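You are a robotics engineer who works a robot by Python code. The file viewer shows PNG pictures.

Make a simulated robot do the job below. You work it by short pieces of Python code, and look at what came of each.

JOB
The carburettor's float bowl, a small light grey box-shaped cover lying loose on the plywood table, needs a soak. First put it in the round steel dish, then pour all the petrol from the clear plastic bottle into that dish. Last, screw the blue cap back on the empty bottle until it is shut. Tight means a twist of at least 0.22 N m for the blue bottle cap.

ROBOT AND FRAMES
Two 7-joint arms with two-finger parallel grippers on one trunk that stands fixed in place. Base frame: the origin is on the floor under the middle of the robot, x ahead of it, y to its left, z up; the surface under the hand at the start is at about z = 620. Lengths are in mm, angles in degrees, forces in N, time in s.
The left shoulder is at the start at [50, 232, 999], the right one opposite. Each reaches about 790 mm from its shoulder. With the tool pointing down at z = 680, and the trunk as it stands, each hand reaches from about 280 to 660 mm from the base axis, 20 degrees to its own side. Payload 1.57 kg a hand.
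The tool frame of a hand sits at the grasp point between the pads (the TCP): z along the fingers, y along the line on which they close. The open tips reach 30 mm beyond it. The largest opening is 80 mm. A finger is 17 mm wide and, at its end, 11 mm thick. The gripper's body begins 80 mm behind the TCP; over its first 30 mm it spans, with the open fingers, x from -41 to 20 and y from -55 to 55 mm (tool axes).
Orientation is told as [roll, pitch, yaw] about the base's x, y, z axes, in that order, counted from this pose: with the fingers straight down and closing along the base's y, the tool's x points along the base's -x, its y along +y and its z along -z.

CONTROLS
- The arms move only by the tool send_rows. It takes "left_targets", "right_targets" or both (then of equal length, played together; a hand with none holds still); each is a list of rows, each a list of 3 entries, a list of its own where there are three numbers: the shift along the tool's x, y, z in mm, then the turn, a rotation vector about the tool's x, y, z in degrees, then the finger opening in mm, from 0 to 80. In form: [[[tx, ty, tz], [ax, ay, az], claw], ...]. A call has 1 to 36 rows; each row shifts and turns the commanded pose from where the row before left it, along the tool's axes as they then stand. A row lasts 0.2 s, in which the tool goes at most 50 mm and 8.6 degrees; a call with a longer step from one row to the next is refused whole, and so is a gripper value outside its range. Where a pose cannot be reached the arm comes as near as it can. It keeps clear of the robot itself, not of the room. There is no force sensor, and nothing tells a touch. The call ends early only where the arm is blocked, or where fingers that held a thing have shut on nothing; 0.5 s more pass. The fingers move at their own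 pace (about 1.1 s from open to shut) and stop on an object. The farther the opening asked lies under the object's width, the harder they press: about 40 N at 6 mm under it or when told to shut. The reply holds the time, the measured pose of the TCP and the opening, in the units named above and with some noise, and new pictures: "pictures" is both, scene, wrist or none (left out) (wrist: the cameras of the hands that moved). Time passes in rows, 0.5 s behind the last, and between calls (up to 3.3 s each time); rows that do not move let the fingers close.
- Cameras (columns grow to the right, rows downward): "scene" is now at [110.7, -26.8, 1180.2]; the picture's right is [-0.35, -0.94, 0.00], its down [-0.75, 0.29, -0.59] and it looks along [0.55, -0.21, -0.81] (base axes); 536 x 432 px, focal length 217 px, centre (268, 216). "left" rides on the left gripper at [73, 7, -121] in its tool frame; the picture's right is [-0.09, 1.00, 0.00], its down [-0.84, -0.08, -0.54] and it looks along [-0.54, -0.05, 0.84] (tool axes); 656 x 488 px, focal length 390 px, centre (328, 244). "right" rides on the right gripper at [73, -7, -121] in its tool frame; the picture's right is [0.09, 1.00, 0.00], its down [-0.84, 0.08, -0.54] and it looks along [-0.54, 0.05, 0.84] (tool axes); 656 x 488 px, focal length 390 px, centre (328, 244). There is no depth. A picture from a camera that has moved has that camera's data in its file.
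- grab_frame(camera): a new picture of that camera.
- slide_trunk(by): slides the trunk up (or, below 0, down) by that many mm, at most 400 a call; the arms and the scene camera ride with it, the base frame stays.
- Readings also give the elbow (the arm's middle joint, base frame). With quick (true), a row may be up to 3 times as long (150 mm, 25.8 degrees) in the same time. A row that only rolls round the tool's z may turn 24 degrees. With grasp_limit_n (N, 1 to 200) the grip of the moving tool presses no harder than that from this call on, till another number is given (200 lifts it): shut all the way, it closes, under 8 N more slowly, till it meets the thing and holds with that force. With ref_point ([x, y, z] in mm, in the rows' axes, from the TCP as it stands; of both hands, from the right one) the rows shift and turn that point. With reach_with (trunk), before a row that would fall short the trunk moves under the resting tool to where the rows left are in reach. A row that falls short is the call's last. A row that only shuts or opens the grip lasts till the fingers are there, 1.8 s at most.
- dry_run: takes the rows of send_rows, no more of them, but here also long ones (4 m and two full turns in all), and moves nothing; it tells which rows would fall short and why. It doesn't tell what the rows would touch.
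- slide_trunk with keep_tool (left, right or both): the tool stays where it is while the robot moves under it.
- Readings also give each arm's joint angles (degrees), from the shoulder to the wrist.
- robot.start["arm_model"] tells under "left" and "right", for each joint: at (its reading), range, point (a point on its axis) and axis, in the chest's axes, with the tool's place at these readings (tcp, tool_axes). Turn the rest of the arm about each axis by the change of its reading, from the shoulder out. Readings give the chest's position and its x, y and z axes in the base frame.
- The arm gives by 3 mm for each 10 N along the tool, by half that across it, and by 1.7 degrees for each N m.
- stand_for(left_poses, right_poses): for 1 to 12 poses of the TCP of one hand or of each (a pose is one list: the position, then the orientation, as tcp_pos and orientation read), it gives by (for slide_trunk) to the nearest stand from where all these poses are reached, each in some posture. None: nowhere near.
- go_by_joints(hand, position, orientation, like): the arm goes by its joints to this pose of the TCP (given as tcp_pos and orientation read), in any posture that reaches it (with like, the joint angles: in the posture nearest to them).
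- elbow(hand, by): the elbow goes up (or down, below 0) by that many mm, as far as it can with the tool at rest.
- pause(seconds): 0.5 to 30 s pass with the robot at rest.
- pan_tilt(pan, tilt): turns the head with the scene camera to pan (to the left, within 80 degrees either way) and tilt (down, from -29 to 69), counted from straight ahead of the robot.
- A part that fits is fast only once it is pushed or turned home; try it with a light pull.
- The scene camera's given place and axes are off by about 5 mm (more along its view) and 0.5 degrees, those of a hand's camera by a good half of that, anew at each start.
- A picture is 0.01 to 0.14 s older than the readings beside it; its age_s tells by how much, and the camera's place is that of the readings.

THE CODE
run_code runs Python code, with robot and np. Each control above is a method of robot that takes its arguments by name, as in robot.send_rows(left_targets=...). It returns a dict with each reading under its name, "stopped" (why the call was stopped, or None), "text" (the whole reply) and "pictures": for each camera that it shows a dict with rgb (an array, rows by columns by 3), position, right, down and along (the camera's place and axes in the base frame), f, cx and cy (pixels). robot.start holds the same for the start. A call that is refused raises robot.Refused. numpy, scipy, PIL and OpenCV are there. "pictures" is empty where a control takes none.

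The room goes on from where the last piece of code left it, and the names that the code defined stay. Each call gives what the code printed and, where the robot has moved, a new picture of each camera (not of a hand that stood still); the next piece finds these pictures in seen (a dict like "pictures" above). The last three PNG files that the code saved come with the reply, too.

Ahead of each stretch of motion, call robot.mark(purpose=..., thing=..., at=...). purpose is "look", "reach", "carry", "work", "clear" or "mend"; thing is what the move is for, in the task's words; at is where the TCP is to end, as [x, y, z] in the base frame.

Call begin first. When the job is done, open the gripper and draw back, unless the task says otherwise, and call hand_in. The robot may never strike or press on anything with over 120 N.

Request:
begin()

```text
The code runs in /workdir/runs/start0.
clock: 0.0
left_tcp_pos: [411.6, 9.4, 1070.0]
left_orientation: [0.1, 0.0, 0.0]
left_opening: 80.2
left_joint angles: [120.3, 5.6, -77.1, 65.8, 113.4, -115.2, 69.1]
left_elbow: [304.2, 241.3, 1149.3]
right_tcp_pos: [445.4, -354.2, 1025.5]
right_orientation: [0.0, 0.0, -0.1]
right_opening: 80.1
right_joint angles: [-28.7, 137.6, 37.3, 77.6, -50.0, 96.7, -162.8]
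right_elbow: [173.4, -418.4, 1188.6]
trunk travel left (down, up): [-167.0, 276.0]
chest position: [0.5, -0.1, 998.5]
chest axes: [[1.0, -0.0004, 0.0], [0.0004, 1.0, 0.0], [0.0, 0.0, 1.0]]
head pan, tilt: [-20.7, 53.7]
at 0 s; pictures: scene, right, left
```

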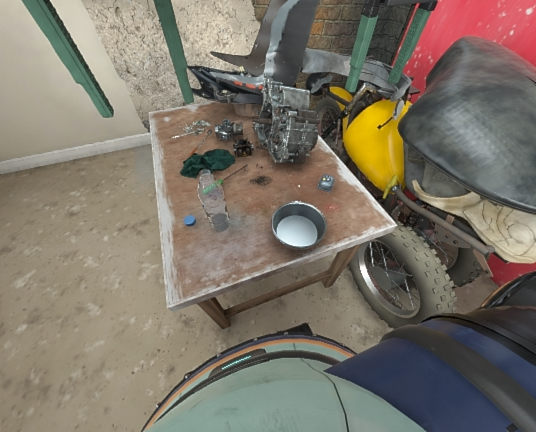

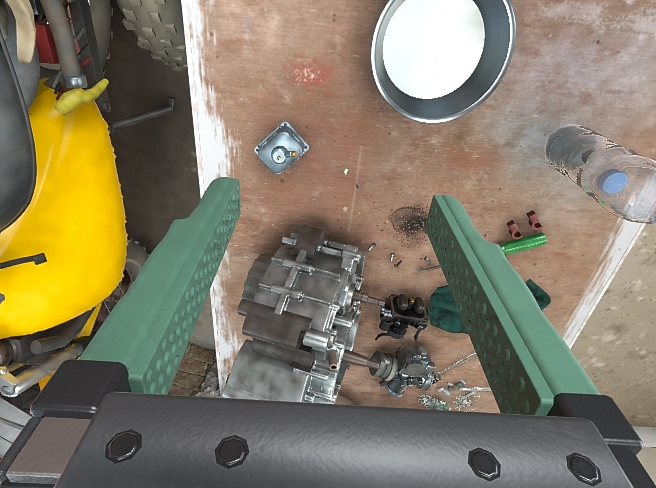

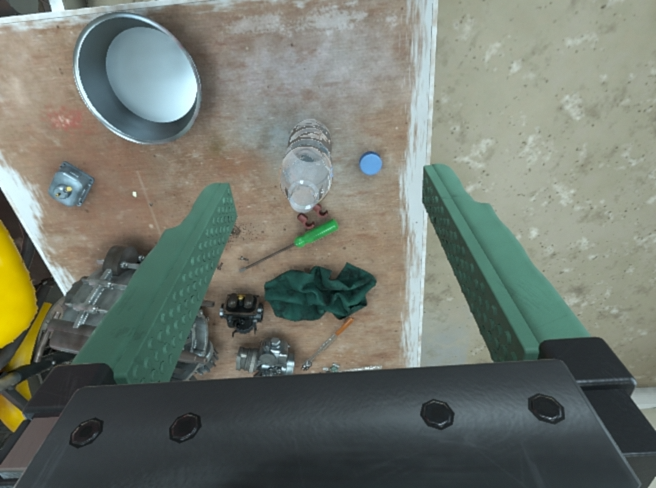

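```python
import json, cv2
from PIL import Image
S=robot.start
for k,v in S.items():
    if k not in('pictures',): print(k, v)
for c,p in S['pictures'].items():
    print(c,{k:(v if k!='rgb' else v.shape) for k,v in p.items()})
def up(p,box,s,name):
    im=Image.fromarray(p['rgb']).crop(box); im=im.resize((int(im.width*s),int(im.height*s)),Image.BICUBIC); im.save(name)
P0=S['pictures']
up(P0['scene'],(140,90,410,320),4,'a.png')
up(P0['right'],(180,0,656,300),2.5,'b.png')
up(P0['left'],(30,0,450,300),3,'c.png')
```

```text
stopped None
text clock: 0.0
left_tcp_pos: [411.6, 9.4, 1070.0]
left_orientation: [0.1, 0.0, 0.0]
left_opening: 80.2
left_joint angles: [120.3, 5.6, -77.1, 65.8, 113.4, -115.2, 69.1]
left_elbow: [304.2, 241.3, 1149.3]
right_tcp_pos: [445.4, -354.2, 1025.5]
right_orientation: [0.0, 0.0, -0.1]
right_opening: 80.1
right_joint angles: [-28.7, 137.6, 37.3, 77.6, -50.0, 96.7, -162.8]
right_elbow: [173.4, -418.4, 1188.6]
trunk travel left (down, up): [-167.0, 276.0]
chest position: [0.5, -0.1, 998.5]
chest axes: [[1.0, -0.0004, 0.0], [0.0004, 1.0, 0.0], [0.0, 0.0, 1.0]]
head pan, tilt: [-20.7, 53.7]
clock 0.0
left_tcp_pos [411.6, 9.4, 1070.0]
left_orientation [0.1, 0.0, 0.0]
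left_opening 80.2
left_joint angles [120.3, 5.6, -77.1, 65.8, 113.4, -115.2, 69.1]
left_elbow [304.2, 241.3, 1149.3]
right_tcp_pos [445.4, -354.2, 1025.5]
right_orientation [0.0, 0.0, -0.1]
right_opening 80.1
right_joint angles [-28.7, 137.6, 37.3, 77.6, -50.0, 96.7, -162.8]
right_elbow [173.4, -418.4, 1188.6]
trunk travel left (down, up) [-167.0, 276.0]
chest position [0.5, -0.1, 998.5]
chest axes [[1.0, -0.0004, 0.0], [0.0004, 1.0, 0.0], [0.0, 0.0, 1.0]]
head pan, tilt [-20.7, 53.7]
arm_model {'left': {'at': [120.29, 5.58, -77.1, 65.82, 113.42, -115.17, 69.05], 'range': [[-66.0, 170.0], [-23.0, 147.0], [-147.0, 147.0], [2.0, 144.0], [-164.0, 164.0], [-115.0, 115.0], [-172.0, 172.0]], 'point': [[50.0, 167.7, 0.0], [50.0, 232.1, 0.0], [125.9, 240.7, 44.4], [302.5, 241.3, 152.7], [347.9, 174.0, 198.6], [410.7, 10.2, 281.0], [410.7, 10.2, 226.0]], 'axis': [[0.0, -1.0, 0.0], [-0.5044, 0.0, 0.8635], [-0.8594, -0.0973, -0.502], [0.5105, -0.2221, -0.8307], [-0.324, 0.8452, -0.4251], [-0.9338, -0.3577, 0.0004], [0.0004, -0.0001, 1.0]], 'slides': [False, False, False, False, False, False, False], 'tcp': [410.6, 10.2, 71.0], 'tool_axes': [[-1.0, -0.0003, 0.0004], [-0.0003, 1.0, 0.0001], [-0.0004, 0.0001, -1.0]]}, 'right': {'at': [-28.67, 137.64, 37.34, 77.59, -50.04, 96.7, -162.8], 'range': [[-66.0, 170.0], [-23.0, 147.0], [-147.0, 147.0], [2.0, 144.0], [-164.0, 164.0], [-115.0, 115.0], [-172.0, 172.0]], 'point': [[50.0, -167.7, 0.0], [50.0, -232.1, 0.0], [81.3, -291.6, 57.3], [172.3, -421.5, 190.5], [261.9, -409.9, 213.9], [445.8, -353.1, 236.6], [445.8, -353.1, 181.6]], 'axis': [[0.0, -1.0, 0.0], [-0.8774, 0.0, 0.4798], [0.3545, -0.6737, 0.6484], [-0.2752, 0.5875, 0.761], [0.9489, 0.293, 0.117], [-0.295, 0.9555, -0.0004], [0.0005, -0.0003, -1.0]], 'slides': [False, False, False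, False, False, False, False], 'tcp': [445.9, -353.2, 26.6], 'tool_axes': [[-1.0, 0.0008, -0.0005], [0.0008, 1.0, -0.0003], [0.0005, -0.0003, -1.0]]}}
scene {'position': array([ 110.7,  -26.8, 1180.2]), 'right': array([-0.3546, -0.935 ,  0.    ]), 'down': array([-0.7534,  0.2857, -0.5923]), 'along': array([ 0.5538, -0.21  , -0.8057]), 'f': 216.9, 'cx': 268.0, 'cy': 216.0, 'age_s': 0.1, 'rgb': (432, 536, 3)}
right {'position': array([ 373.7, -359.6, 1146.2]), 'right': array([-8.99e-02,  9.96e-01,  2.00e-04]), 'down': array([0.8373, 0.0755, 0.5414]), 'along': array([ 0.5391,  0.0489, -0.8407]), 'f': 389.6, 'cx': 328.0, 'cy': 244.0, 'age_s': 0.095, 'rgb': (488, 656, 3)}
left {'position': array([ 337.9,   17.7, 1191.3]), 'right': array([ 9.220e-02,  9.957e-01, -3.000e-04]), 'down': array([ 0.8374, -0.0774,  0.541 ]), 'along': array([ 0.5387, -0.0501, -0.841 ]), 'f': 389.6, 'cx': 328.0, 'cy': 244.0, 'age_s': 0.07, 'rgb': (488, 656, 3)}
at 0 s; pictures: a.png, b.png, c.png
```

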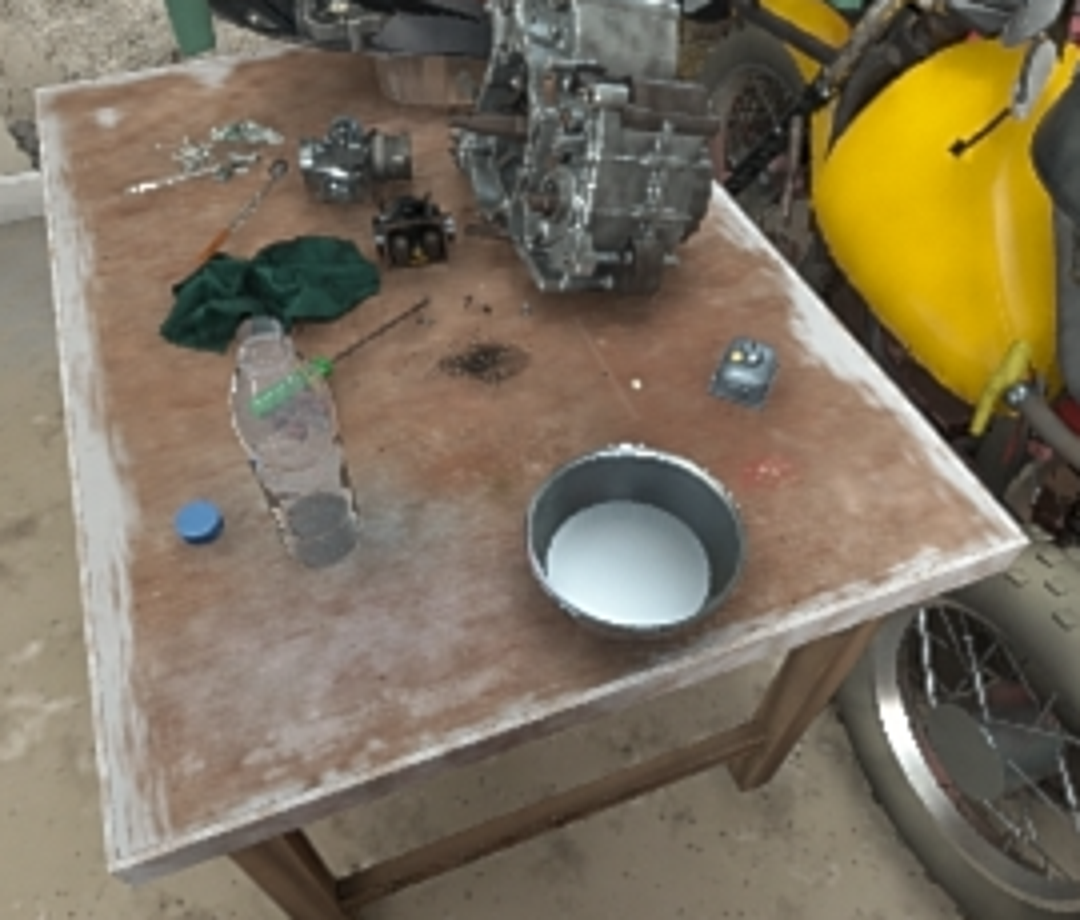

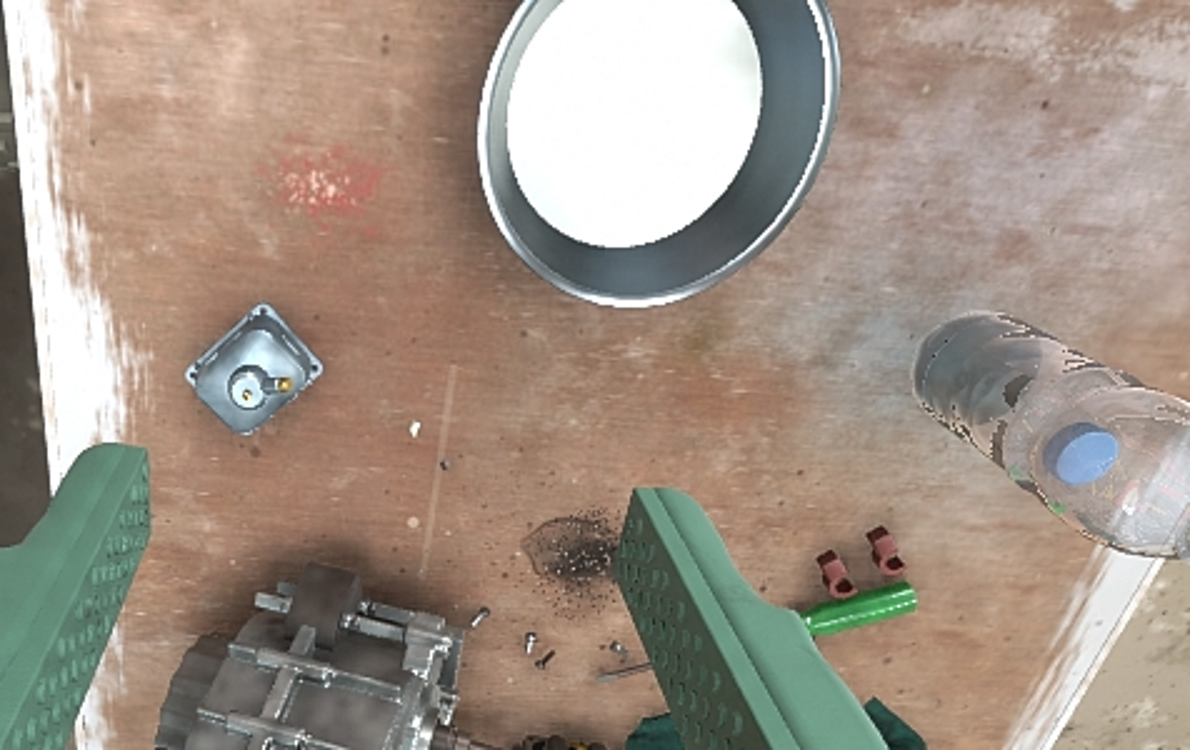

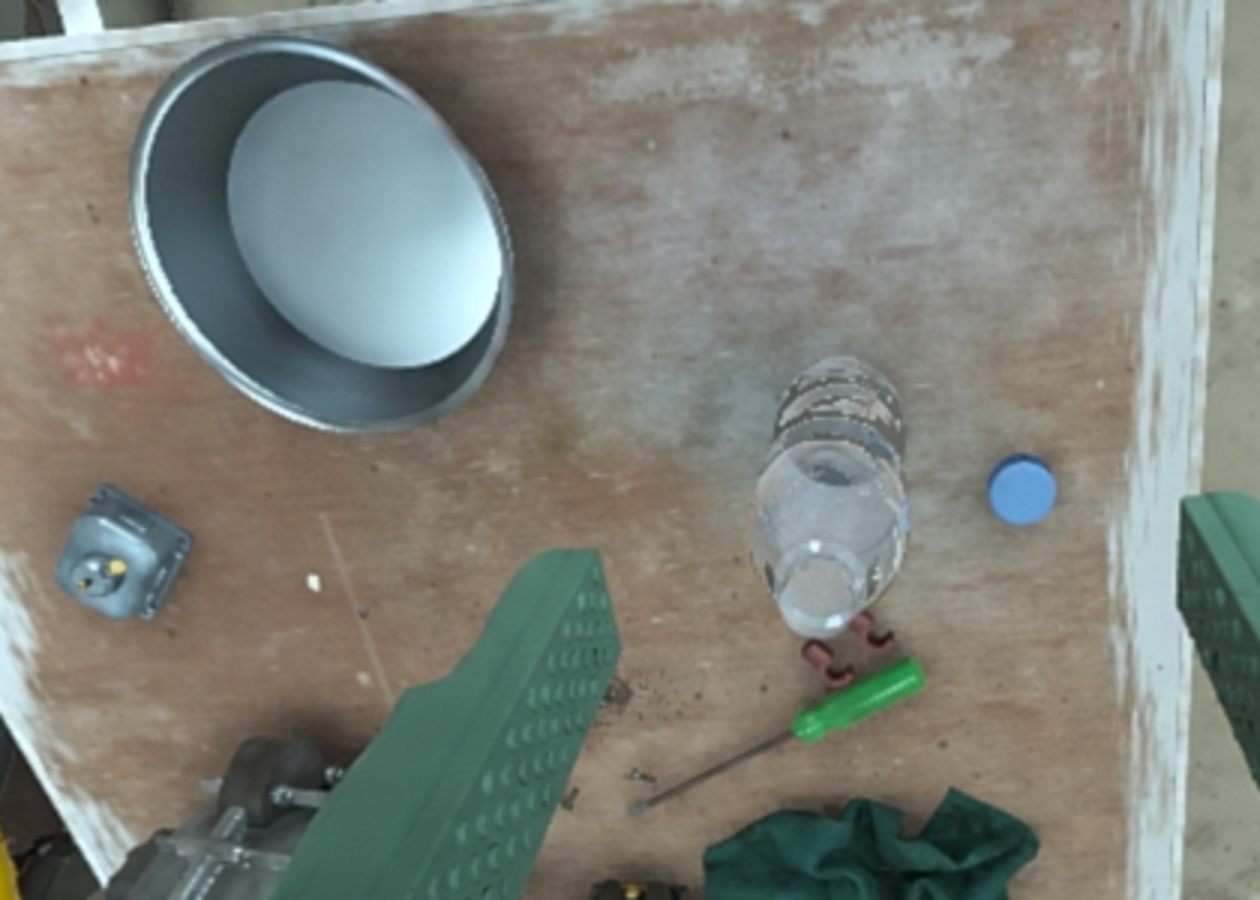

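```python
from scipy.spatial.transform import Rotation as Rot
from scipy.optimize import least_squares
from PIL import ImageDraw
def ray(p,u,v):
    d=np.array(p['along'])+np.array(p['right'])*(u-p['cx'])/p['f']+np.array(p['down'])*(v-p['cy'])/p['f']
    return np.array(p['position'],float), d/np.linalg.norm(d)
def onz(p,u,v,z):
    o,d=ray(p,u,v); return o+d*(z-o[2])/d[2]
def proj(p,X):
    X=np.asarray(X,float)-p['position']; z=X@p['along']
    return np.stack([p['cx']+p['f']*(X@p['right'])/z, p['cy']+p['f']*(X@p['down'])/z],-1)
def tri(obs):
    A=np.zeros((3,3));b=np.zeros(3)
    for p,u,v in obs:
        o,d=ray(p,u,v);M=np.eye(3)-np.outer(d,d);A+=M;b+=M@o
    X=np.linalg.solve(A,b)
    return X.round(1),[ (proj(p,X)-[u,v]).round(1) for p,u,v in obs]
def avg(cam,n=6):
    fs=[]
    for i in range(n):
        r=robot.grab_frame(camera=cam); p=r['pictures'][cam]; fs.append(p['rgb'].astype(float))
    p=dict(p);p['rgb']=np.mean(fs,0).round().astype(np.uint8);return p
def zoom(p,box,s,name=None,curves=(),pts=(),step=10,gain=None):
    # pixel coords: centre of pixel i is i+0.5
    a=p['rgb']
    im=Image.fromarray(a).crop(box)
    if gain:
        b=np.asarray(im).astype(float); lo,hi=np.percentile(b,0.5),np.percentile(b,99.5); im=Image.fromarray(np.clip((b-lo)/(hi-lo)*255,0,255).astype(np.uint8))
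    im=im.resize((int(im.width*s),int(im.height*s)),Image.BICUBIC)
    d=ImageDraw.Draw(im)
    for u in range(-(-box[0]//step)*step,box[2],step):
        x=(u-box[0])*s; d.line([(x,0),(x,8)],fill=(255,255,0)); d.text((x+2,8),str(u),fill=(255,255,0))
    for v in range(-(-box[1]//step)*step,box[3],step):
        y=(v-box[1])*s; d.line([(0,y),(8,y)],fill=(255,255,0)); d.text((10,y-4),str(v),fill=(255,255,0))
    for c in curves:
        q=(proj(p,c)-box[:2])*s
        for x,y in q: d.ellipse([x-1,y-1,x+1,y+1],fill=(255,0,0))
    for X in pts:
        x,y=(proj(p,X)-box[:2])*s; d.line([(x-6,y),(x+6,y)],fill=(0,255,0)); d.line([(x,y-6),(x,y+6)],fill=(0,255,0))
    if name: im.save(name)
    return im
def circ(c,r,n=60):
    t=np.linspace(0,2*np.pi,n,endpoint=False); return np.stack([c[0]+r*np.cos(t),c[1]+r*np.sin(t),np.full(n,c[2])],1)
def side(ims,name):
    W=sum(i.width for i in ims);H=max(i.height for i in ims);o=Image.new('RGB',(W,H));x=0
    for i in ims:o.paste(i,(x,0));x+=i.width
    o.save(name)
A={c:avg(c) for c in('scene','left','right')}
print(robot.grab_frame(camera='scene')['text'])
for c in A: print(c,A[c]['position'],A[c]['along'])
side([zoom(A['right'],(245,110,325,185),8),zoom(A['left'],(35,150,105,220),8),zoom(A['scene'],(310,165,345,200),12)],'a.png')
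side([zoom(A['left'],(270,105,395,235),7),zoom(A['scene'],(175,160,240,240),10)],'b.png')
zoom(A['right'],(530,110,656,240),7,'c.png')
```

```text
taken
scene [ 110.7  -26.8 1180.2] [ 0.5538 -0.21   -0.8057]
left [ 337.9   17.7 1191.3] [ 0.5387 -0.0501 -0.841 ]
right [ 373.7 -359.6 1146.2] [ 0.5391  0.0489 -0.8407]
at 0 s; pictures: a.png, b.png, c.png
```

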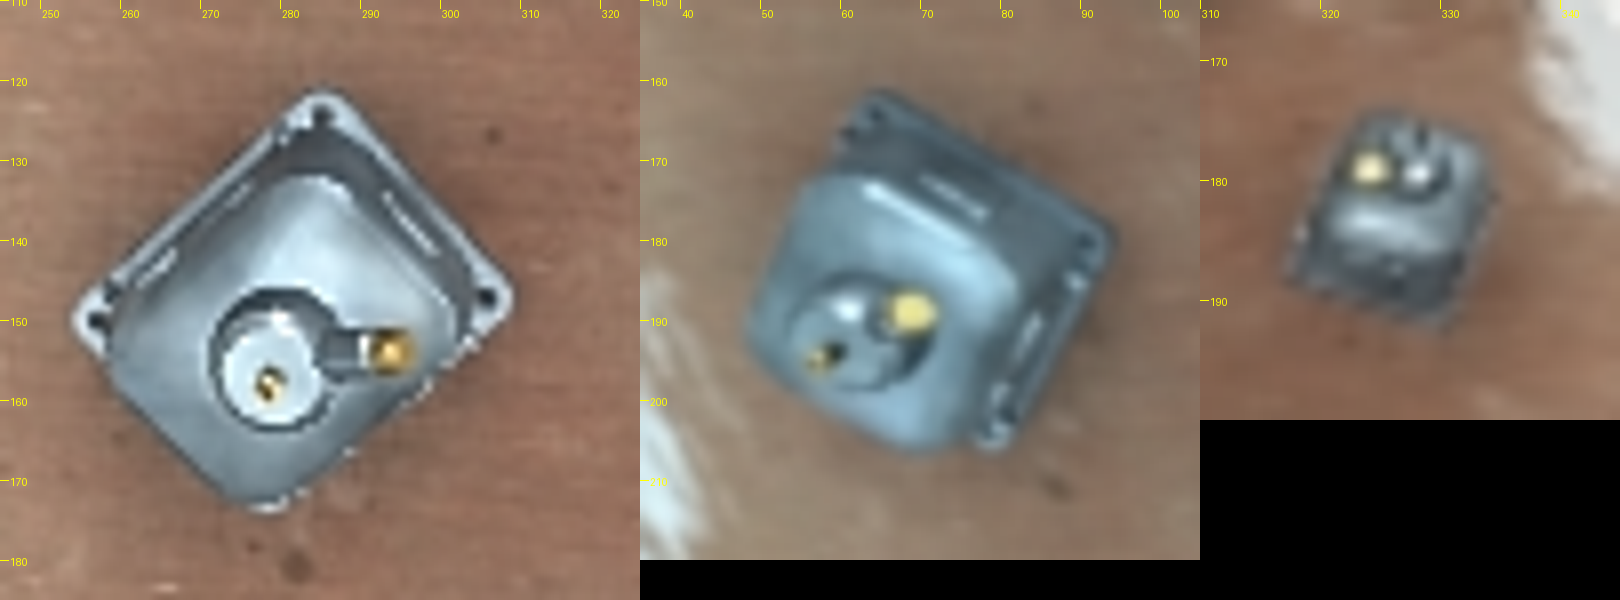

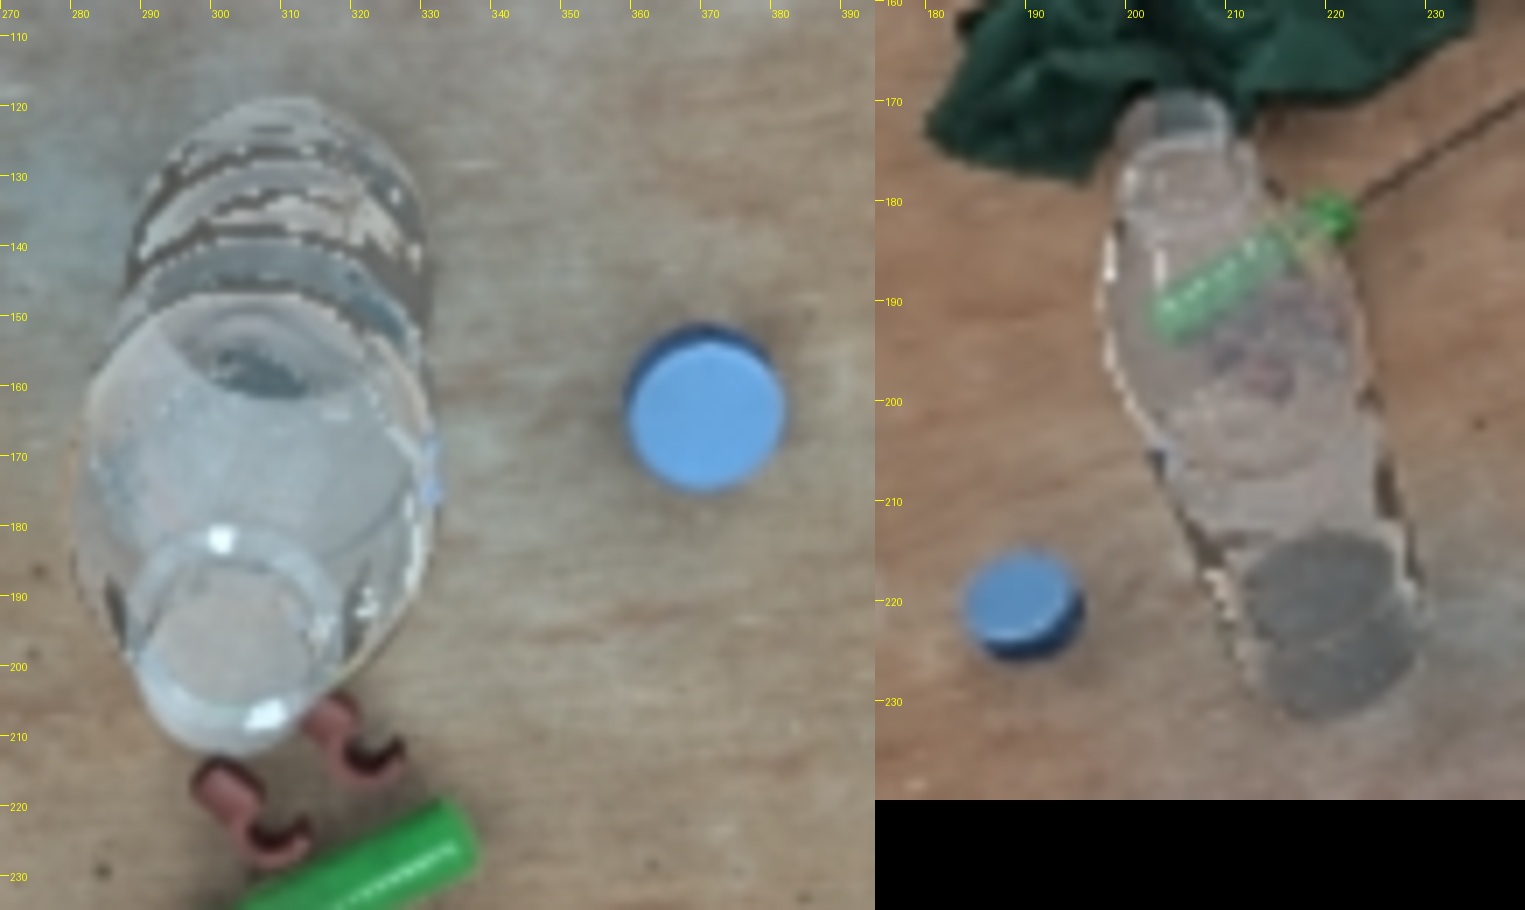

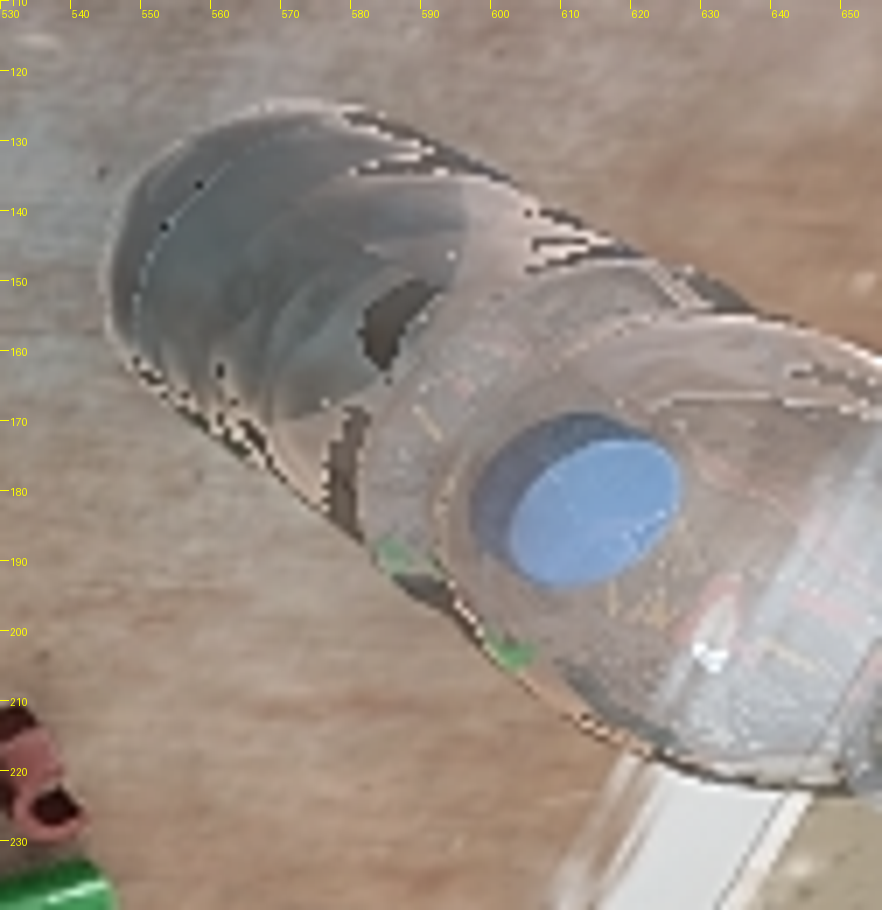

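```python
L,R_,Sc=A['left'],A['right'],A['scene']
print('white speck',tri([(R_,180+415/2.5,429/2.5),(L,30+314/3,582/3),(Sc,140+637/4,90+384/4)]))
print('hole1',tri([(R_,285.2,124.4),(L,64.6,164.4)]))
print('hole2',tri([(R_,305.9,147.2),(L,90.8,180.3)]))
print('brass',tri([(R_,294,153.9),(L,69,189),(Sc,324.1,179)]))
print('pin',tri([(R_,278.7,158.5),(L,57.3,194.9)]))
print('spot',tri([(R_,282,180.8),(L,87,210.8)]))
print('captop',tri([(R_,615,183.3),(L,370.9,164.4),(Sc,189.6,219.6)]))
print('mouth',tri([(L,302.8,199),(Sc,204.5,174)]))
print('base',tri([(L,309,140),(Sc,221,224.5),(R_,567,147)]))
for z in (620,624):
  print([onz(R_,u,v,z).round(1) for u,v in[(285.2,124.4),(305.9,147.2),(257.1,150)]])
def ortho(p,z,x0,x1,y0,y1,res=1):
    xs=np.arange(x1,x0,-res);ys=np.arange(y1,y0,-res)
    X,Y=np.meshgrid(xs,ys,indexing='ij');uv=proj(p,np.stack([X,Y,np.full_like(X,z,dtype=float)],-1)).astype(np.float32)-0.5
    return cv2.remap(p['rgb'],uv[...,0],uv[...,1],cv2.INTER_CUBIC)
side([Image.fromarray(ortho(p,620,250,800,-550,150)) for p in(L,R_)],'a.png')
Image.fromarray(ortho(Sc,620,150,1100,-800,400)).save('b.png')
```

```text
white speck (array([ 579.1, -317.3,  625.4]), [array([-1.3, -3.2]), array([-1.3,  1. ]), array([-1.4, -0.3])])
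hole1 (array([ 521.8, -402.9,  626.3]), [array([ 0., -2.]), array([0.6, 1.7])])
hole2 (array([ 550.3, -373.7,  626.8]), [array([ 0.1, -1.8]), array([0.4, 1.5])])
brass (array([ 546.3, -389.5,  663.1]), [array([-1.5, -3.2]), array([-1.7,  1.2]), array([-1.5, -0.1])])
pin (array([ 554.4, -406.5,  665.5]), [array([ 0.1, -2.3]), array([0.5, 1.9])])
spot (array([ 603.6, -405.1,  623.7]), [array([ 0.1, -2. ]), array([0.4, 1.7])])
captop (array([559. ,  62.2, 637.2]), [array([-0.5, -2.2]), array([0.4, 0.7]), array([-0.3, -0.6])])
mouth (array([507.9, -23.1, 838.7]), [array([ 0.4, -0.1]), array([ 0.2, -0.1])])
base (array([514.9, -24.4, 630.4]), [array([ 1.6, -0. ]), array([-0.4, -1.4]), array([-1.2, -3.5])])
[array([ 526.3, -403.3,  620. ]), array([ 555.1, -373.8,  620. ]), array([ 565.2, -441.2,  620. ])]
[array([ 525.1, -403. ,  624. ]), array([ 553.7, -373.7,  624. ]), array([ 563.7, -440.5,  624. ])]
at 0 s; pictures: a.png, b.png
```

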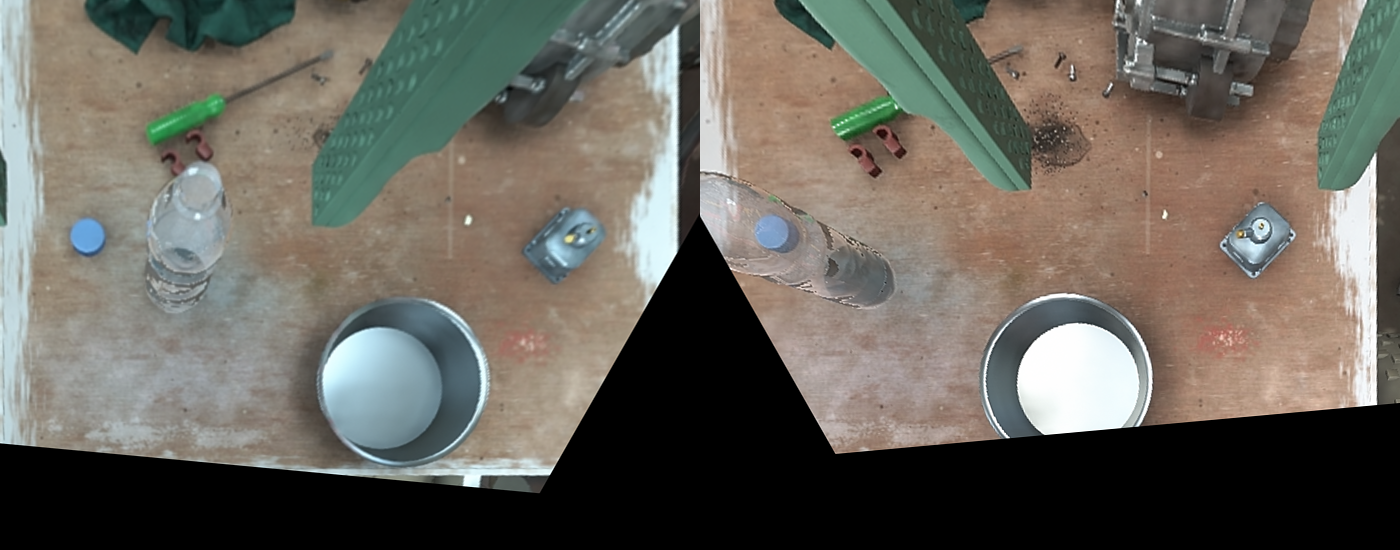

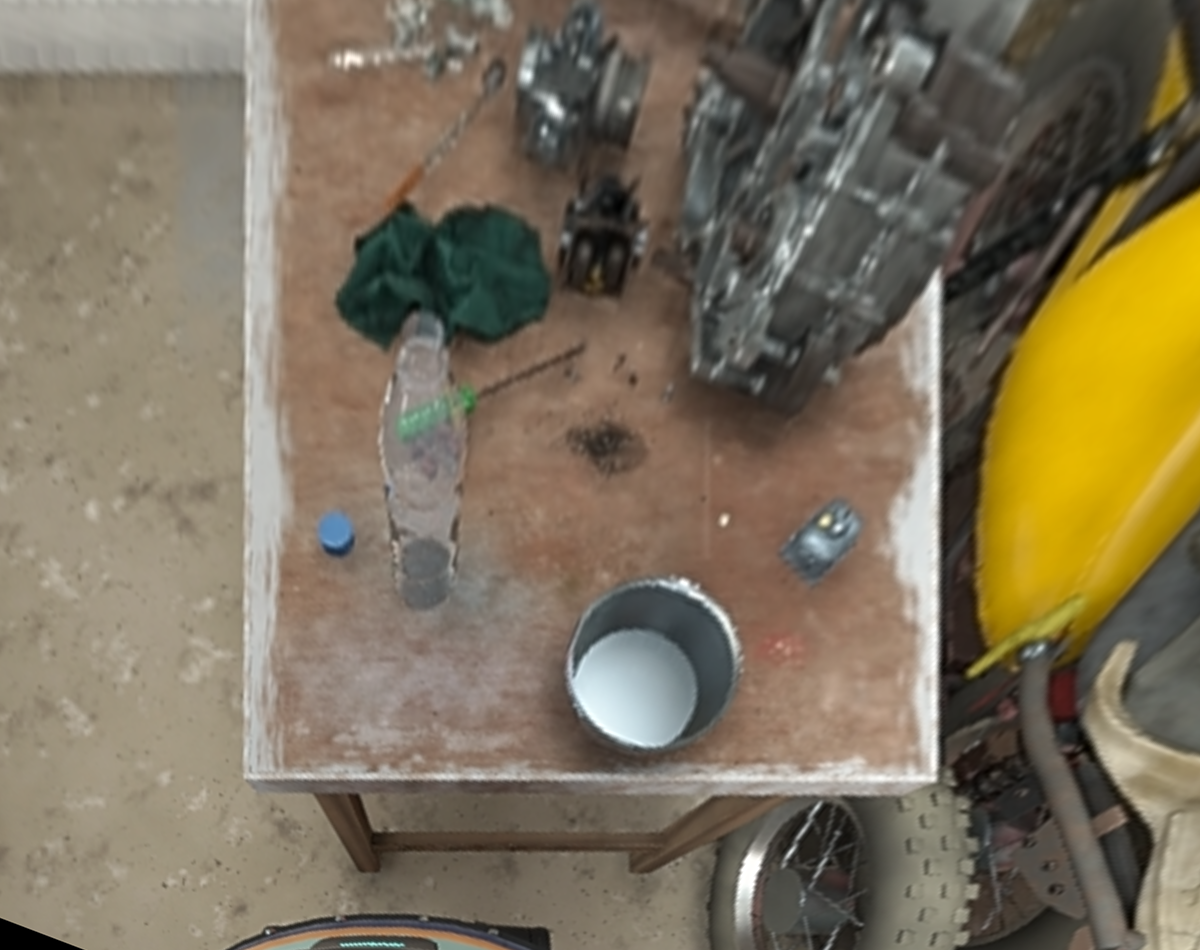

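```python
# dish rim fit
rimL=[(30+x/3,y/3) for x,y in[(128,200),(150,100),(270,35),(400,75),(490,185),(515,290),(470,395),(350,433),(230,383),(160,300)]]
rimR=[(180+x/2.5,y/2.5) for x,y in[(477,150),(500,40),(510,245),(630,307),(750,265),(820,170),(841,70)]]
rimS=[(140+x/4,90+y/4) for x,y in[(526,540),(560,470),(630,444),(710,475),(747,545),(715,612),(640,638),(565,610)]]
botL=[(30+x/3,y/3) for x,y in[(228,190),(260,110),(330,81),(500,260),(470,338),(400,367),(310,338),(250,272)]]
botR=[(180+x/2.5,y/2.5) for x,y in[(507,130),(530,40),(545,215),(620,247),(710,205),(762,95),(745,20)]]
def fitc(obs,x0):
    def f(x): return [np.linalg.norm(onz(p,u,v,x[2])[:2]-x[:2])-x[3] for p,pts in obs for u,v in pts]
    r=least_squares(f,x0);return r.x.round(1),np.std(r.fun).round(2)
print(fitc([(L,rimL),(R_,rimR),(Sc,rimS)],[415,-230,670,78]))
print(fitc([(L,rimL),(R_,rimR)],[415,-230,670,78]))
print(fitc([(L,botL),(R_,botR)],[415,-230,625,60]))
prof=[(622,27),(640,31),(690,31),(740,31),(770,31),(800,24),(820,16),(839,13)]
cs=[circ([509,-24,z],r,40) for z,r in prof]
side([zoom(L,(270,105,345,225),7,curves=cs),zoom(Sc,(185,160,240,240),10,curves=cs),zoom(R_,(530,110,656,240),6,curves=cs)],'a.png')
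AM=S['arm_model']
R0=np.diag([-1.,1,-1])
def ori2R(o): return Rot.from_euler('xyz',o,degrees=True).as_matrix()@R0
def R2ori(R): return Rot.from_matrix(R@R0).as_euler('xyz',degrees=True)
def fk(hand,q,chest=(0.5,-0.1,998.5)):
    m=AM[hand];R=np.eye(3);t=np.zeros(3);pts=[]
    for i in range(7):
        p=np.array(m['point'][i]);a=np.array(m['axis'][i]);a=a/np.linalg.norm(a)
        pts.append(R@p+t+chest)
        Ri=Rot.from_rotvec(a*np.radians(q[i]-m['at'][i])).as_matrix()
        t=R@(p-Ri@p)+t;R=R@Ri
    return R@np.array(m['tcp'])+t+chest,R@np.array(m['tool_axes']).T,np.array(pts)
for h in('left','right'):
    print(fk(h,[0,0,0,90,0,0,0]))
print([m for m in dir(robot) if not m.startswith('_')])
```

```text
(array([ 410.5, -230.4,  667.5,   80. ]), np.float64(3.07))
(array([ 412.7, -228.9,  669.7,   79. ]), np.float64(1.44))
(array([ 413.1, -229.1,  624.6,   60.2]), np.float64(1.3))
(array([565.52696053, 231.96898405, 684.01204377]), array([[ 2.56253509e-05,  6.53282792e-05,  1.00000008e+00],
       [-1.14238846e-04,  1.00000004e+00, -6.52053492e-05],
       [-1.00000012e+00, -1.14277163e-04,  2.56627990e-05]]), array([[ 50.5       , 167.6       , 998.5       ],
       [ 50.5       , 232.        , 998.5       ],
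       [ 50.55646785, 232.00906456, 910.14771237],
       [ 70.61060356, 231.98513967, 703.95692434],
       [161.71249158, 231.98587609, 684.01435684],
       [355.52693805, 231.97959343, 684.03165143],
       [410.52693412, 231.99458382, 684.04606891]]))
(array([ 565.46417387, -232.3238371 ,  684.00003442]), array([[-1.05425807e-04,  5.09892509e-05,  1.00000016e+00],
       [ 3.01985415e-06,  1.00000036e+00, -5.05889395e-05],
       [-1.00000044e+00,  2.86447840e-06, -1.05185931e-04]]), array([[  50.5       , -167.8       ,  998.5       ],
       [  50.5       , -232.2       ,  998.5       ],
       [  50.46740921, -232.22644702,  910.16411693],
       [  70.49885352, -232.23826613,  704.01855889],
       [ 161.65820163, -232.20661077,  684.01225363],
       [ 355.46413029, -232.23585438,  683.97817083],
       [ 410.46412161, -232.26251377,  683.99379561]]))
['Refused', 'start']
at 0 s; pictures: a.png
```

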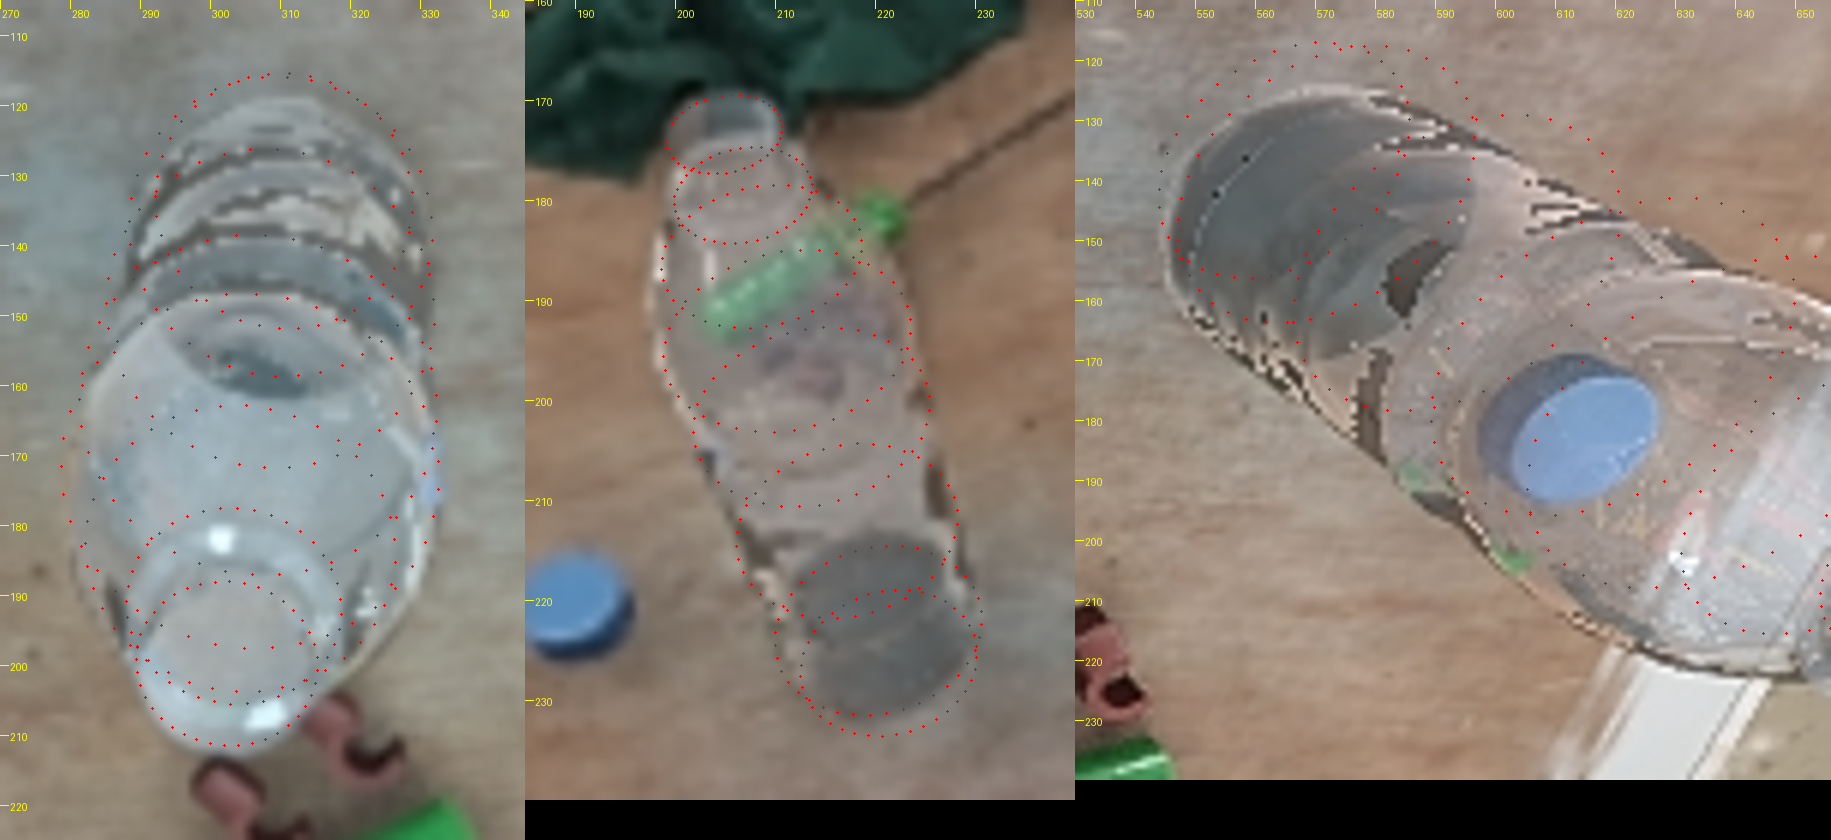

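```python
from scipy.spatial.transform import Slerp
from scipy.interpolate import PchipInterpolator
def Rz(a): return Rot.from_euler('z',a,degrees=True).as_matrix()
def Rv(v): return Rot.from_rotvec(v,degrees=True).as_matrix()
def rv(R): return Rot.from_matrix(R).as_rotvec(degrees=True)
CMD={h:[np.array(S[h+'_tcp_pos'],float),ori2R(S[h+'_orientation']),80.] for h in('left','right')}
def to_rows(start,poses):
    p,R,_=start;rows=[]
    for p2,R2,g in poses:
        rows.append([[float(x) for x in R.T@(np.array(p2)-p)],[float(x) for x in rv(R.T@R2)],float(g)]);p=np.array(p2,float);R=R2
    return rows
def sideR(yaw,pitch,camtop=False):
    R=ori2R([0,-90+pitch,yaw]); return R@Rz(180) if camtop else R
def dry(hand,poses):
    try:
        r=robot.dry_run(**{hand+'_targets':to_rows(CMD[hand],poses)}); return r
    except robot.Refused as e: return {'text':'REFUSED '+str(e)}
B=np.array([510,-24,745.])
def plan(yaw,pitch,pyaw,sgn,tmax=135):
    Rb=ori2R([0,0,-44.3])
    ps=[([556,-407,760],Rb,70),([556,-407,659],Rb,70),([540,-390,740],Rb,70),([413,-229,740],Rb,70),([413,-229,662],Rb,70),([413,-229,760],Rb,70)]
    Rg=sideR(yaw,pitch);d=np.array([np.cos(np.radians(yaw)),np.sin(np.radians(yaw)),0])
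    ps+=[(B-90*d+[0,0,40],Rg,80),(B,Rg,80),(B+[0,0,70],Rg,80)]
    ax=np.array([np.cos(np.radians(pyaw)),np.sin(np.radians(pyaw)),0])
    for t,z in[(50,780),(80,720),(100,700),(tmax,700),(60,780)]:
        W=Rv(ax*sgn*t)@Rz(pyaw-yaw)
        ps.append((np.array([413,-229,z])-W@[0,0,94],W@Rg,80))
    ps+=[(B+[0,0,70],Rg,80),(B,Rg,80)]
    return ps
r=dry('right',plan(35,20,20,1));print(r)
for a in[(35,20,20,-1),(35,20,35,1),(45,20,45,1),(45,20,45,-1),(35,20,0,1),(35,30,35,1),(35,10,35,1)]:
    print(a,dry('right',plan(*a))['text'])
```

```text
{'stopped': None, 'text': 'right hand would fall short: row 1, 2, 3, 5, 7, 8, 9, 10, 11, 12, 13, 14, 15, 16 (row 1: joint 1, 2 at its end (1 is at the shoulder); short by 10.0 mm and 1.0 degrees; another posture of the arm reaches the last pose; with reach_with the robot looks for a place from which the rows are in reach)', 'right hand would fall short': 'row 1, 2, 3, 5, 7, 8, 9, 10, 11, 12, 13, 14, 15, 16 (row 1: joint 1, 2 at its end (1 is at the shoulder); short by 10.0 mm and 1.0 degrees; another posture of the arm reaches the last pose; with reach_with the robot looks for a place from which the rows are in reach)', 'pictures': {}}
(35, 20, 20, -1) right hand would fall short: row 1, 2, 3, 5, 7, 8, 9, 10, 11, 12, 13, 14, 15, 16 (row 1: joint 1, 2 at its end (1 is at the shoulder); short by 10.0 mm and 1.0 degrees; another posture of the arm reaches the last pose; with reach_with the robot looks for a place from which the rows are in reach)
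(35, 20, 35, 1) right hand would fall short: row 1, 2, 3, 5, 7, 8, 9, 10, 11, 12, 13, 14, 15, 16 (row 1: joint 1, 2 at its end (1 is at the shoulder); short by 10.0 mm and 1.0 degrees; another posture of the arm reaches the last pose; with reach_with the robot looks for a place from which the rows are in reach)
(45, 20, 45, 1) right hand would fall short: row 1, 2, 3, 5, 7, 8, 9, 10, 11, 12, 13, 14, 15, 16 (row 1: joint 1, 2 at its end (1 is at the shoulder); short by 10.0 mm and 1.0 degrees; another posture of the arm reaches the last pose; with reach_with the robot looks for a place from which the rows are in reach)
(45, 20, 45, -1) right hand would fall short: row 1, 2, 3, 5, 7, 8, 9, 10, 11, 12, 13, 14, 15, 16 (row 1: joint 1, 2 at its end (1 is at the shoulder); short by 10.0 mm and 1.0 degrees; another posture of the arm reaches the last pose; with reach_with the robot looks for a place from which the rows are in reach)
(35, 20, 0, 1) right hand would fall short: row 1, 2, 3, 5, 7, 8, 9, 10, 11, 12, 13, 14, 15, 16 (row 1: joint 1, 2 at its end (1 is at the shoulder); short by 10.0 mm and 1.0 degrees; another posture of the arm reaches the last pose; with reach_with the robot looks for a place from which the rows are in reach)
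(35, 30, 35, 1) right hand would fall short: row 1, 2, 3, 5, 7, 8, 9, 10, 11, 12, 13, 14, 15, 16 (row 1: joint 1, 2 at its end (1 is at the shoulder); short by 10.0 mm and 1.0 degrees; another posture of the arm reaches the last pose; with reach_with the robot looks for a place from which the rows are in reach)
(35, 10, 35, 1) right hand would fall short: row 1, 2, 3, 5, 7, 8, 9, 10, 11, 12, 13, 14, 15, 16 (row 1: joint 1, 2 at its end (1 is at the shoulder); short by 10.0 mm and 1.0 degrees; another posture of the arm reaches the last pose; with reach_with the robot looks for a place from which the rows are in reach)
at 0 s; pictures: scene
```

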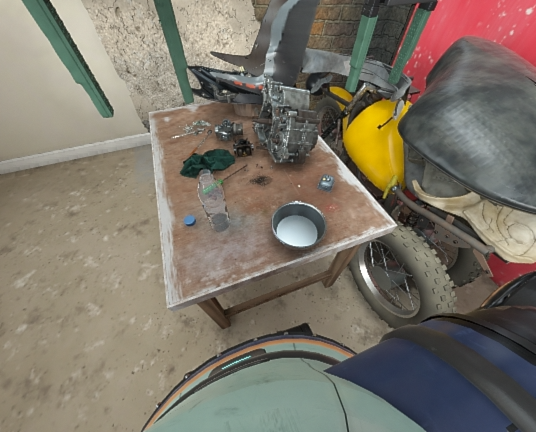

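```python
Q0={h:np.array(S[h+'_joint angles']) for h in('left','right')}
LIM=np.array(AM['left']['range'])
def rodr(a,t):
    K=np.array([[0,-a[2],a[1]],[a[2],0,-a[0]],[-a[1],a[0],0]]);return np.eye(3)+np.sin(t)*K+(1-np.cos(t))*K@K
MM={h:dict(P=np.array(AM[h]['point']),A=np.array(AM[h]['axis'])/np.linalg.norm(AM[h]['axis'],axis=1)[:,None],at=np.array(AM[h]['at']),tcp=np.array(AM[h]['tcp']),T=np.array(AM[h]['tool_axes']).T) for h in AM}
def fk(hand,q,cz=998.5,jac=False):
    m=MM[hand];R=np.eye(3);t=np.array([0.5,-0.1,cz]);pts=[];ax=[]
    for i in range(7):
        p=m['P'][i];a=m['A'][i];pts.append(R@p+t);ax.append(R@a)
        Ri=rodr(a,np.radians(q[i]-m['at'][i]));t=R@(p-Ri@p)+t;R=R@Ri
    p=R@m['tcp']+t;pts=np.array(pts);ax=np.array(ax)
    if jac: return p,R@m['T'],pts,np.vstack([np.cross(ax,p-pts).T,200*ax.T])
    return p,R@m['T'],pts
def ik(hand,p,R,q,cz=998.5,n=60,clip=True,null=0):
    q=np.array(q,float)
    for it in range(n):
        p1,R1,pts,J=fk(hand,q,cz,True);e=np.r_[np.array(p)-p1,200*np.radians(rv(R@R1.T))]
        ne=np.linalg.norm(e)
        if ne<0.1 and (not null or it>3):break
        if ne>80:e*=80/ne
        Ji=J.T@np.linalg.inv(J@J.T+25*np.eye(6));dq=np.degrees(Ji@e)
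        if null and it<3:
            gr=1/np.maximum(q-LIM[:,0],1)**2-1/np.maximum(LIM[:,1]-q,1)**2
            nv=np.linalg.svd(J)[2][-1];dq+=nv*np.clip(nv@gr*1500,-null,null)
        q+=dq
        if clip:q=np.clip(q,LIM[:,0],LIM[:,1])
    return q,ne
def margin(q): return min((q-LIM[:,0]).min(),(LIM[:,1]-q).min())
rng=np.random.default_rng(0)
def sols(hand,p,R,cz=998.5,n=50):
    out=[]
    for i in range(n):
        q,e=ik(hand,p,R,rng.uniform(LIM[:,0],LIM[:,1]),cz)
        if e<0.5 and all(np.abs(q-o).max()>25 for o in out):out.append(q)
    return sorted(out,key=lambda q:(q[5]>0,q[0]))
def show(name,hand,p,R,cz=998.5):
    print(name)
    for q in sols(hand,p,R,cz): print('   ',q.round().astype(int),'m',round(margin(q)),'elb',fk(hand,q,cz)[2][3].round())
show('bowl','right',[556,-407,659],ori2R([0,0,-44.3]))
show('bowl flipped','right',[556,-407,659],ori2R([0,0,135.7]))
show('bowl long','right',[556,-407,659],ori2R([0,0,45.7]))
show('dish','right',[413,-229,662],ori2R([0,0,0]))
show('dish135','right',[413,-229,662],ori2R([0,0,150]))
show('bottle camlow','right',B,sideR(35,20))
show('bottle camtop','right',B,sideR(35,20,True))
show('cap','left',[559,62,655],ori2R([0,0,0]))
show('mouth','left',[509,-24,858],ori2R([0,0,0]))
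```

```text
bowl
    [ 53  15  12  45  -1 -99  25] m 16 elb [ 288. -313.  842.]
    [ 58  34 -39  45  50 -91  43] m 24 elb [ 271. -386.  877.]
    [ 76  -4  90  45 -80 -79   2] m 19 elb [ 336. -233.  925.]
    [  85   39 -113   45  106  -69   48] m 34 elb [ 288. -405.  968.]
    [  87   -1  119   45 -109  -68    3] m 22 elb [ 344. -245.  972.]
    [  94   34 -142   45  132  -60   43] m 5 elb [ 303. -385. 1000.]
    [  95    7  147   45 -141  -58   11] m 0 elb [ 342. -279. 1008.]
    [  54   29  -23   45 -145   95 -141] m 19 elb [ 273. -367.  860.]
    [  55   10   26   45  164   98 -161] m 0 elb [ 297. -290.  846.]
    [  61   37  -52   45 -120   87 -134] m 28 elb [ 272. -396.  892.]
    [  95    7  147   45   39   58 -169] m 0 elb [ 342. -279. 1008.]
    [  95   32 -147   45  -43   59 -139] m 0 elb [ 306. -379. 1005.]
bowl flipped
    [  54   28  -20   45   33  -96 -142] m 19 elb [ 274. -364.  858.]
    [  62   37  -54   45   62  -87 -134] m 28 elb [ 272. -398.  895.]
    [  82   40 -106   45  101  -71 -132] m 40 elb [ 285. -407.  960.]
    [  93   35 -137   45  127  -61 -136] m 10 elb [ 300. -389.  995.]
    [  94    6  143   45 -136  -59 -171] m 1 elb [ 343. -273. 1004.]
    [  52   23   -8   45 -160   98   33] m 4 elb [ 278. -345.  848.]
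    [ 55  10  26  45 164  98  19] m 0 elb [ 297. -290.  846.]
    [  63   38  -56   45 -116   86   46] m 29 elb [ 272. -399.  897.]
    [ 68  -2  70  45 119  87   5] m 21 elb [ 326. -239.  893.]
    [ 74  41 -86  45 -94  77  49] m 38 elb [ 278. -409.  934.]
    [ 83  -2 110  45  80  71   2] m 21 elb [ 343. -239.  958.]
    [  91   36 -132   45  -57   63   45] m 15 elb [ 298. -393.  990.]
    [ 95   7 147  45  39  58  11] m 0 elb [ 342. -279. 1008.]
bowl long
    [ 56   7  32  45 -23 -98 -74] m 17 elb [ 301. -280.  850.]
    [ 56  32 -34  45  45 -93 -48] m 22 elb [ 271. -380.  871.]
    [ 65  39 -61  45  68 -85 -43] m 30 elb [ 272. -402.  903.]
    [ 67  -2  67  45 -58 -88 -85] m 21 elb [ 324. -241.  888.]
    [  90   37 -128   45  119  -64  -44] m 19 elb [ 295. -397.  986.]
    [ 55  10  26  45 164  99 109] m 0 elb [ 296. -290.  846.]
    [  61   37  -50   45 -121   88  135] m 27 elb [ 271. -395.  890.]
    [ 71  -3  78  45 111  84  93] m 20 elb [ 330. -235.  905.]
    [  84   40 -111   45  -75   69  138] m 34 elb [ 287. -405.  966.]
    [  93   34 -140   45  -50   61  133] m 7 elb [ 302. -387.  998.]
    [ 95   7 147  45  39  58 101] m 0 elb [ 342. -279. 1008.]
dish
    [  26   27  -25  105   38 -115   32] m 0 elb [ 181. -359.  766.]
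    [ 44  45 -55 105  60 -97  48] m 18 elb [ 211. -430.  849.]
    [  89   48 -114  105   83  -66   58] m 33 elb [ 260. -440.  988.]
    [ 107   39 -139  105   95  -50   59] m 8 elb [ 282. -406. 1054.]
    [  26   27  -25  105 -142  115 -148] m 0 elb [ 182. -360.  767.]
    [  65   51  -83  105 -108   82 -125] m 33 elb [ 235. -448.  916.]
    [ 112   34 -147  105  -80   44 -122] m 0 elb [ 290. -387. 1076.]
dish135
    [  37   41  -45  105   54 -102 -105] m 13 elb [ 201. -414.  822.]
    [ 109   36 -143  105   97  -47  -92] m 4 elb [ 286. -397. 1065.]
    [  37   41  -45  105 -125  102   75] m 13 elb [ 202. -415.  823.]
    [  72   51  -91  105 -105   78   86] m 37 elb [ 241. -448.  935.]
    [ 107   39 -139  105  -85   50   89] m 8 elb [ 282. -407. 1053.]
bottle camlow
    [  1 -23  -3 111  22 -58 -46] m 0 elb [  77. -116.  728.]
    [ 15  18 -35 111  16 -42   9] m 33 elb [ 140. -311.  728.]
    [ 28  30 -52 111   7 -39  36] m 33 elb [ 184. -366.  772.]
    [ 61  39 -93 111 -11 -40  83] m 33 elb [ 262. -402.  881.]
    [  90   30 -128  111  -20  -47  119] m 19 elb [ 313. -366.  984.]
    [ 103   16 -147  111  158   54  -37] m 0 elb [ 333. -303. 1049.]
bottle camtop
    [  1 -23  -3 111  22 -58 134] m 0 elb [  78. -116.  728.]
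    [  9   7 -25 111  20 -46 172] m 0 elb [ 113. -261.  712.]
    [  15   17  -34  111   16  -42 -172] m 0 elb [ 138. -308.  727.]
    [  35   34  -62  111    2  -38 -132] m 33 elb [ 204. -383.  797.]
    [  67   38 -100  111  -13  -41  -90] m 33 elb [ 272. -400.  900.]
    [ 103   17 -146  111  -22  -54  -38] m 1 elb [ 332. -306. 1047.]
    [   2  -23   -3  111 -158   58  -46] m 0 elb [  78. -116.  728.]
    [  86   32 -123  111  161   46  114] m 3 elb [ 306. -376.  968.]
cap
    [ 53 -23  10  44 -22 -97  10] m 0 elb [280. 120. 850.]
    [ 59  -4 -43  44  34 -94  31] m 19 elb [309. 200. 860.]
    [  82    3 -108   44   98  -72   41] m 26 elb [342. 226. 952.]
    [  92   -4 -137   44  129  -61   36] m 10 elb [344. 200. 993.]
    [  53  -21    4   44  164   97 -168] m 0 elb [282. 128. 847.]
    [  59   -4  -42   44 -147   95 -149] m 17 elb [308. 198. 858.]
    [  70    3  -76   44 -113   84 -140] m 26 elb [329. 228. 902.]
    [  84    2 -114   44  -76   69 -139] m 25 elb [343. 223. 961.]
mouth
    [  80   -7  -53   56   58 -114   54] m 1 elb [338. 178. 961.]
    [ 99  -1 -91  56  99 -94  58] m 21 elb [ 341.  206. 1046.]
    [ 115   -6 -121   56  129  -79   51] m 17 elb [ 320.  186. 1110.]
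    [  85   -4  -65   56 -109  108 -124] m 7 elb [343. 192. 984.]
    [ 105   -2 -101   56  -72   89 -124] m 21 elb [ 336.  203. 1068.]
    [ 118   -8 -130   56  -41   76 -132] m 15 elb [ 311.  174. 1125.]
at 0 s; pictures: none, as the robot has not moved
```

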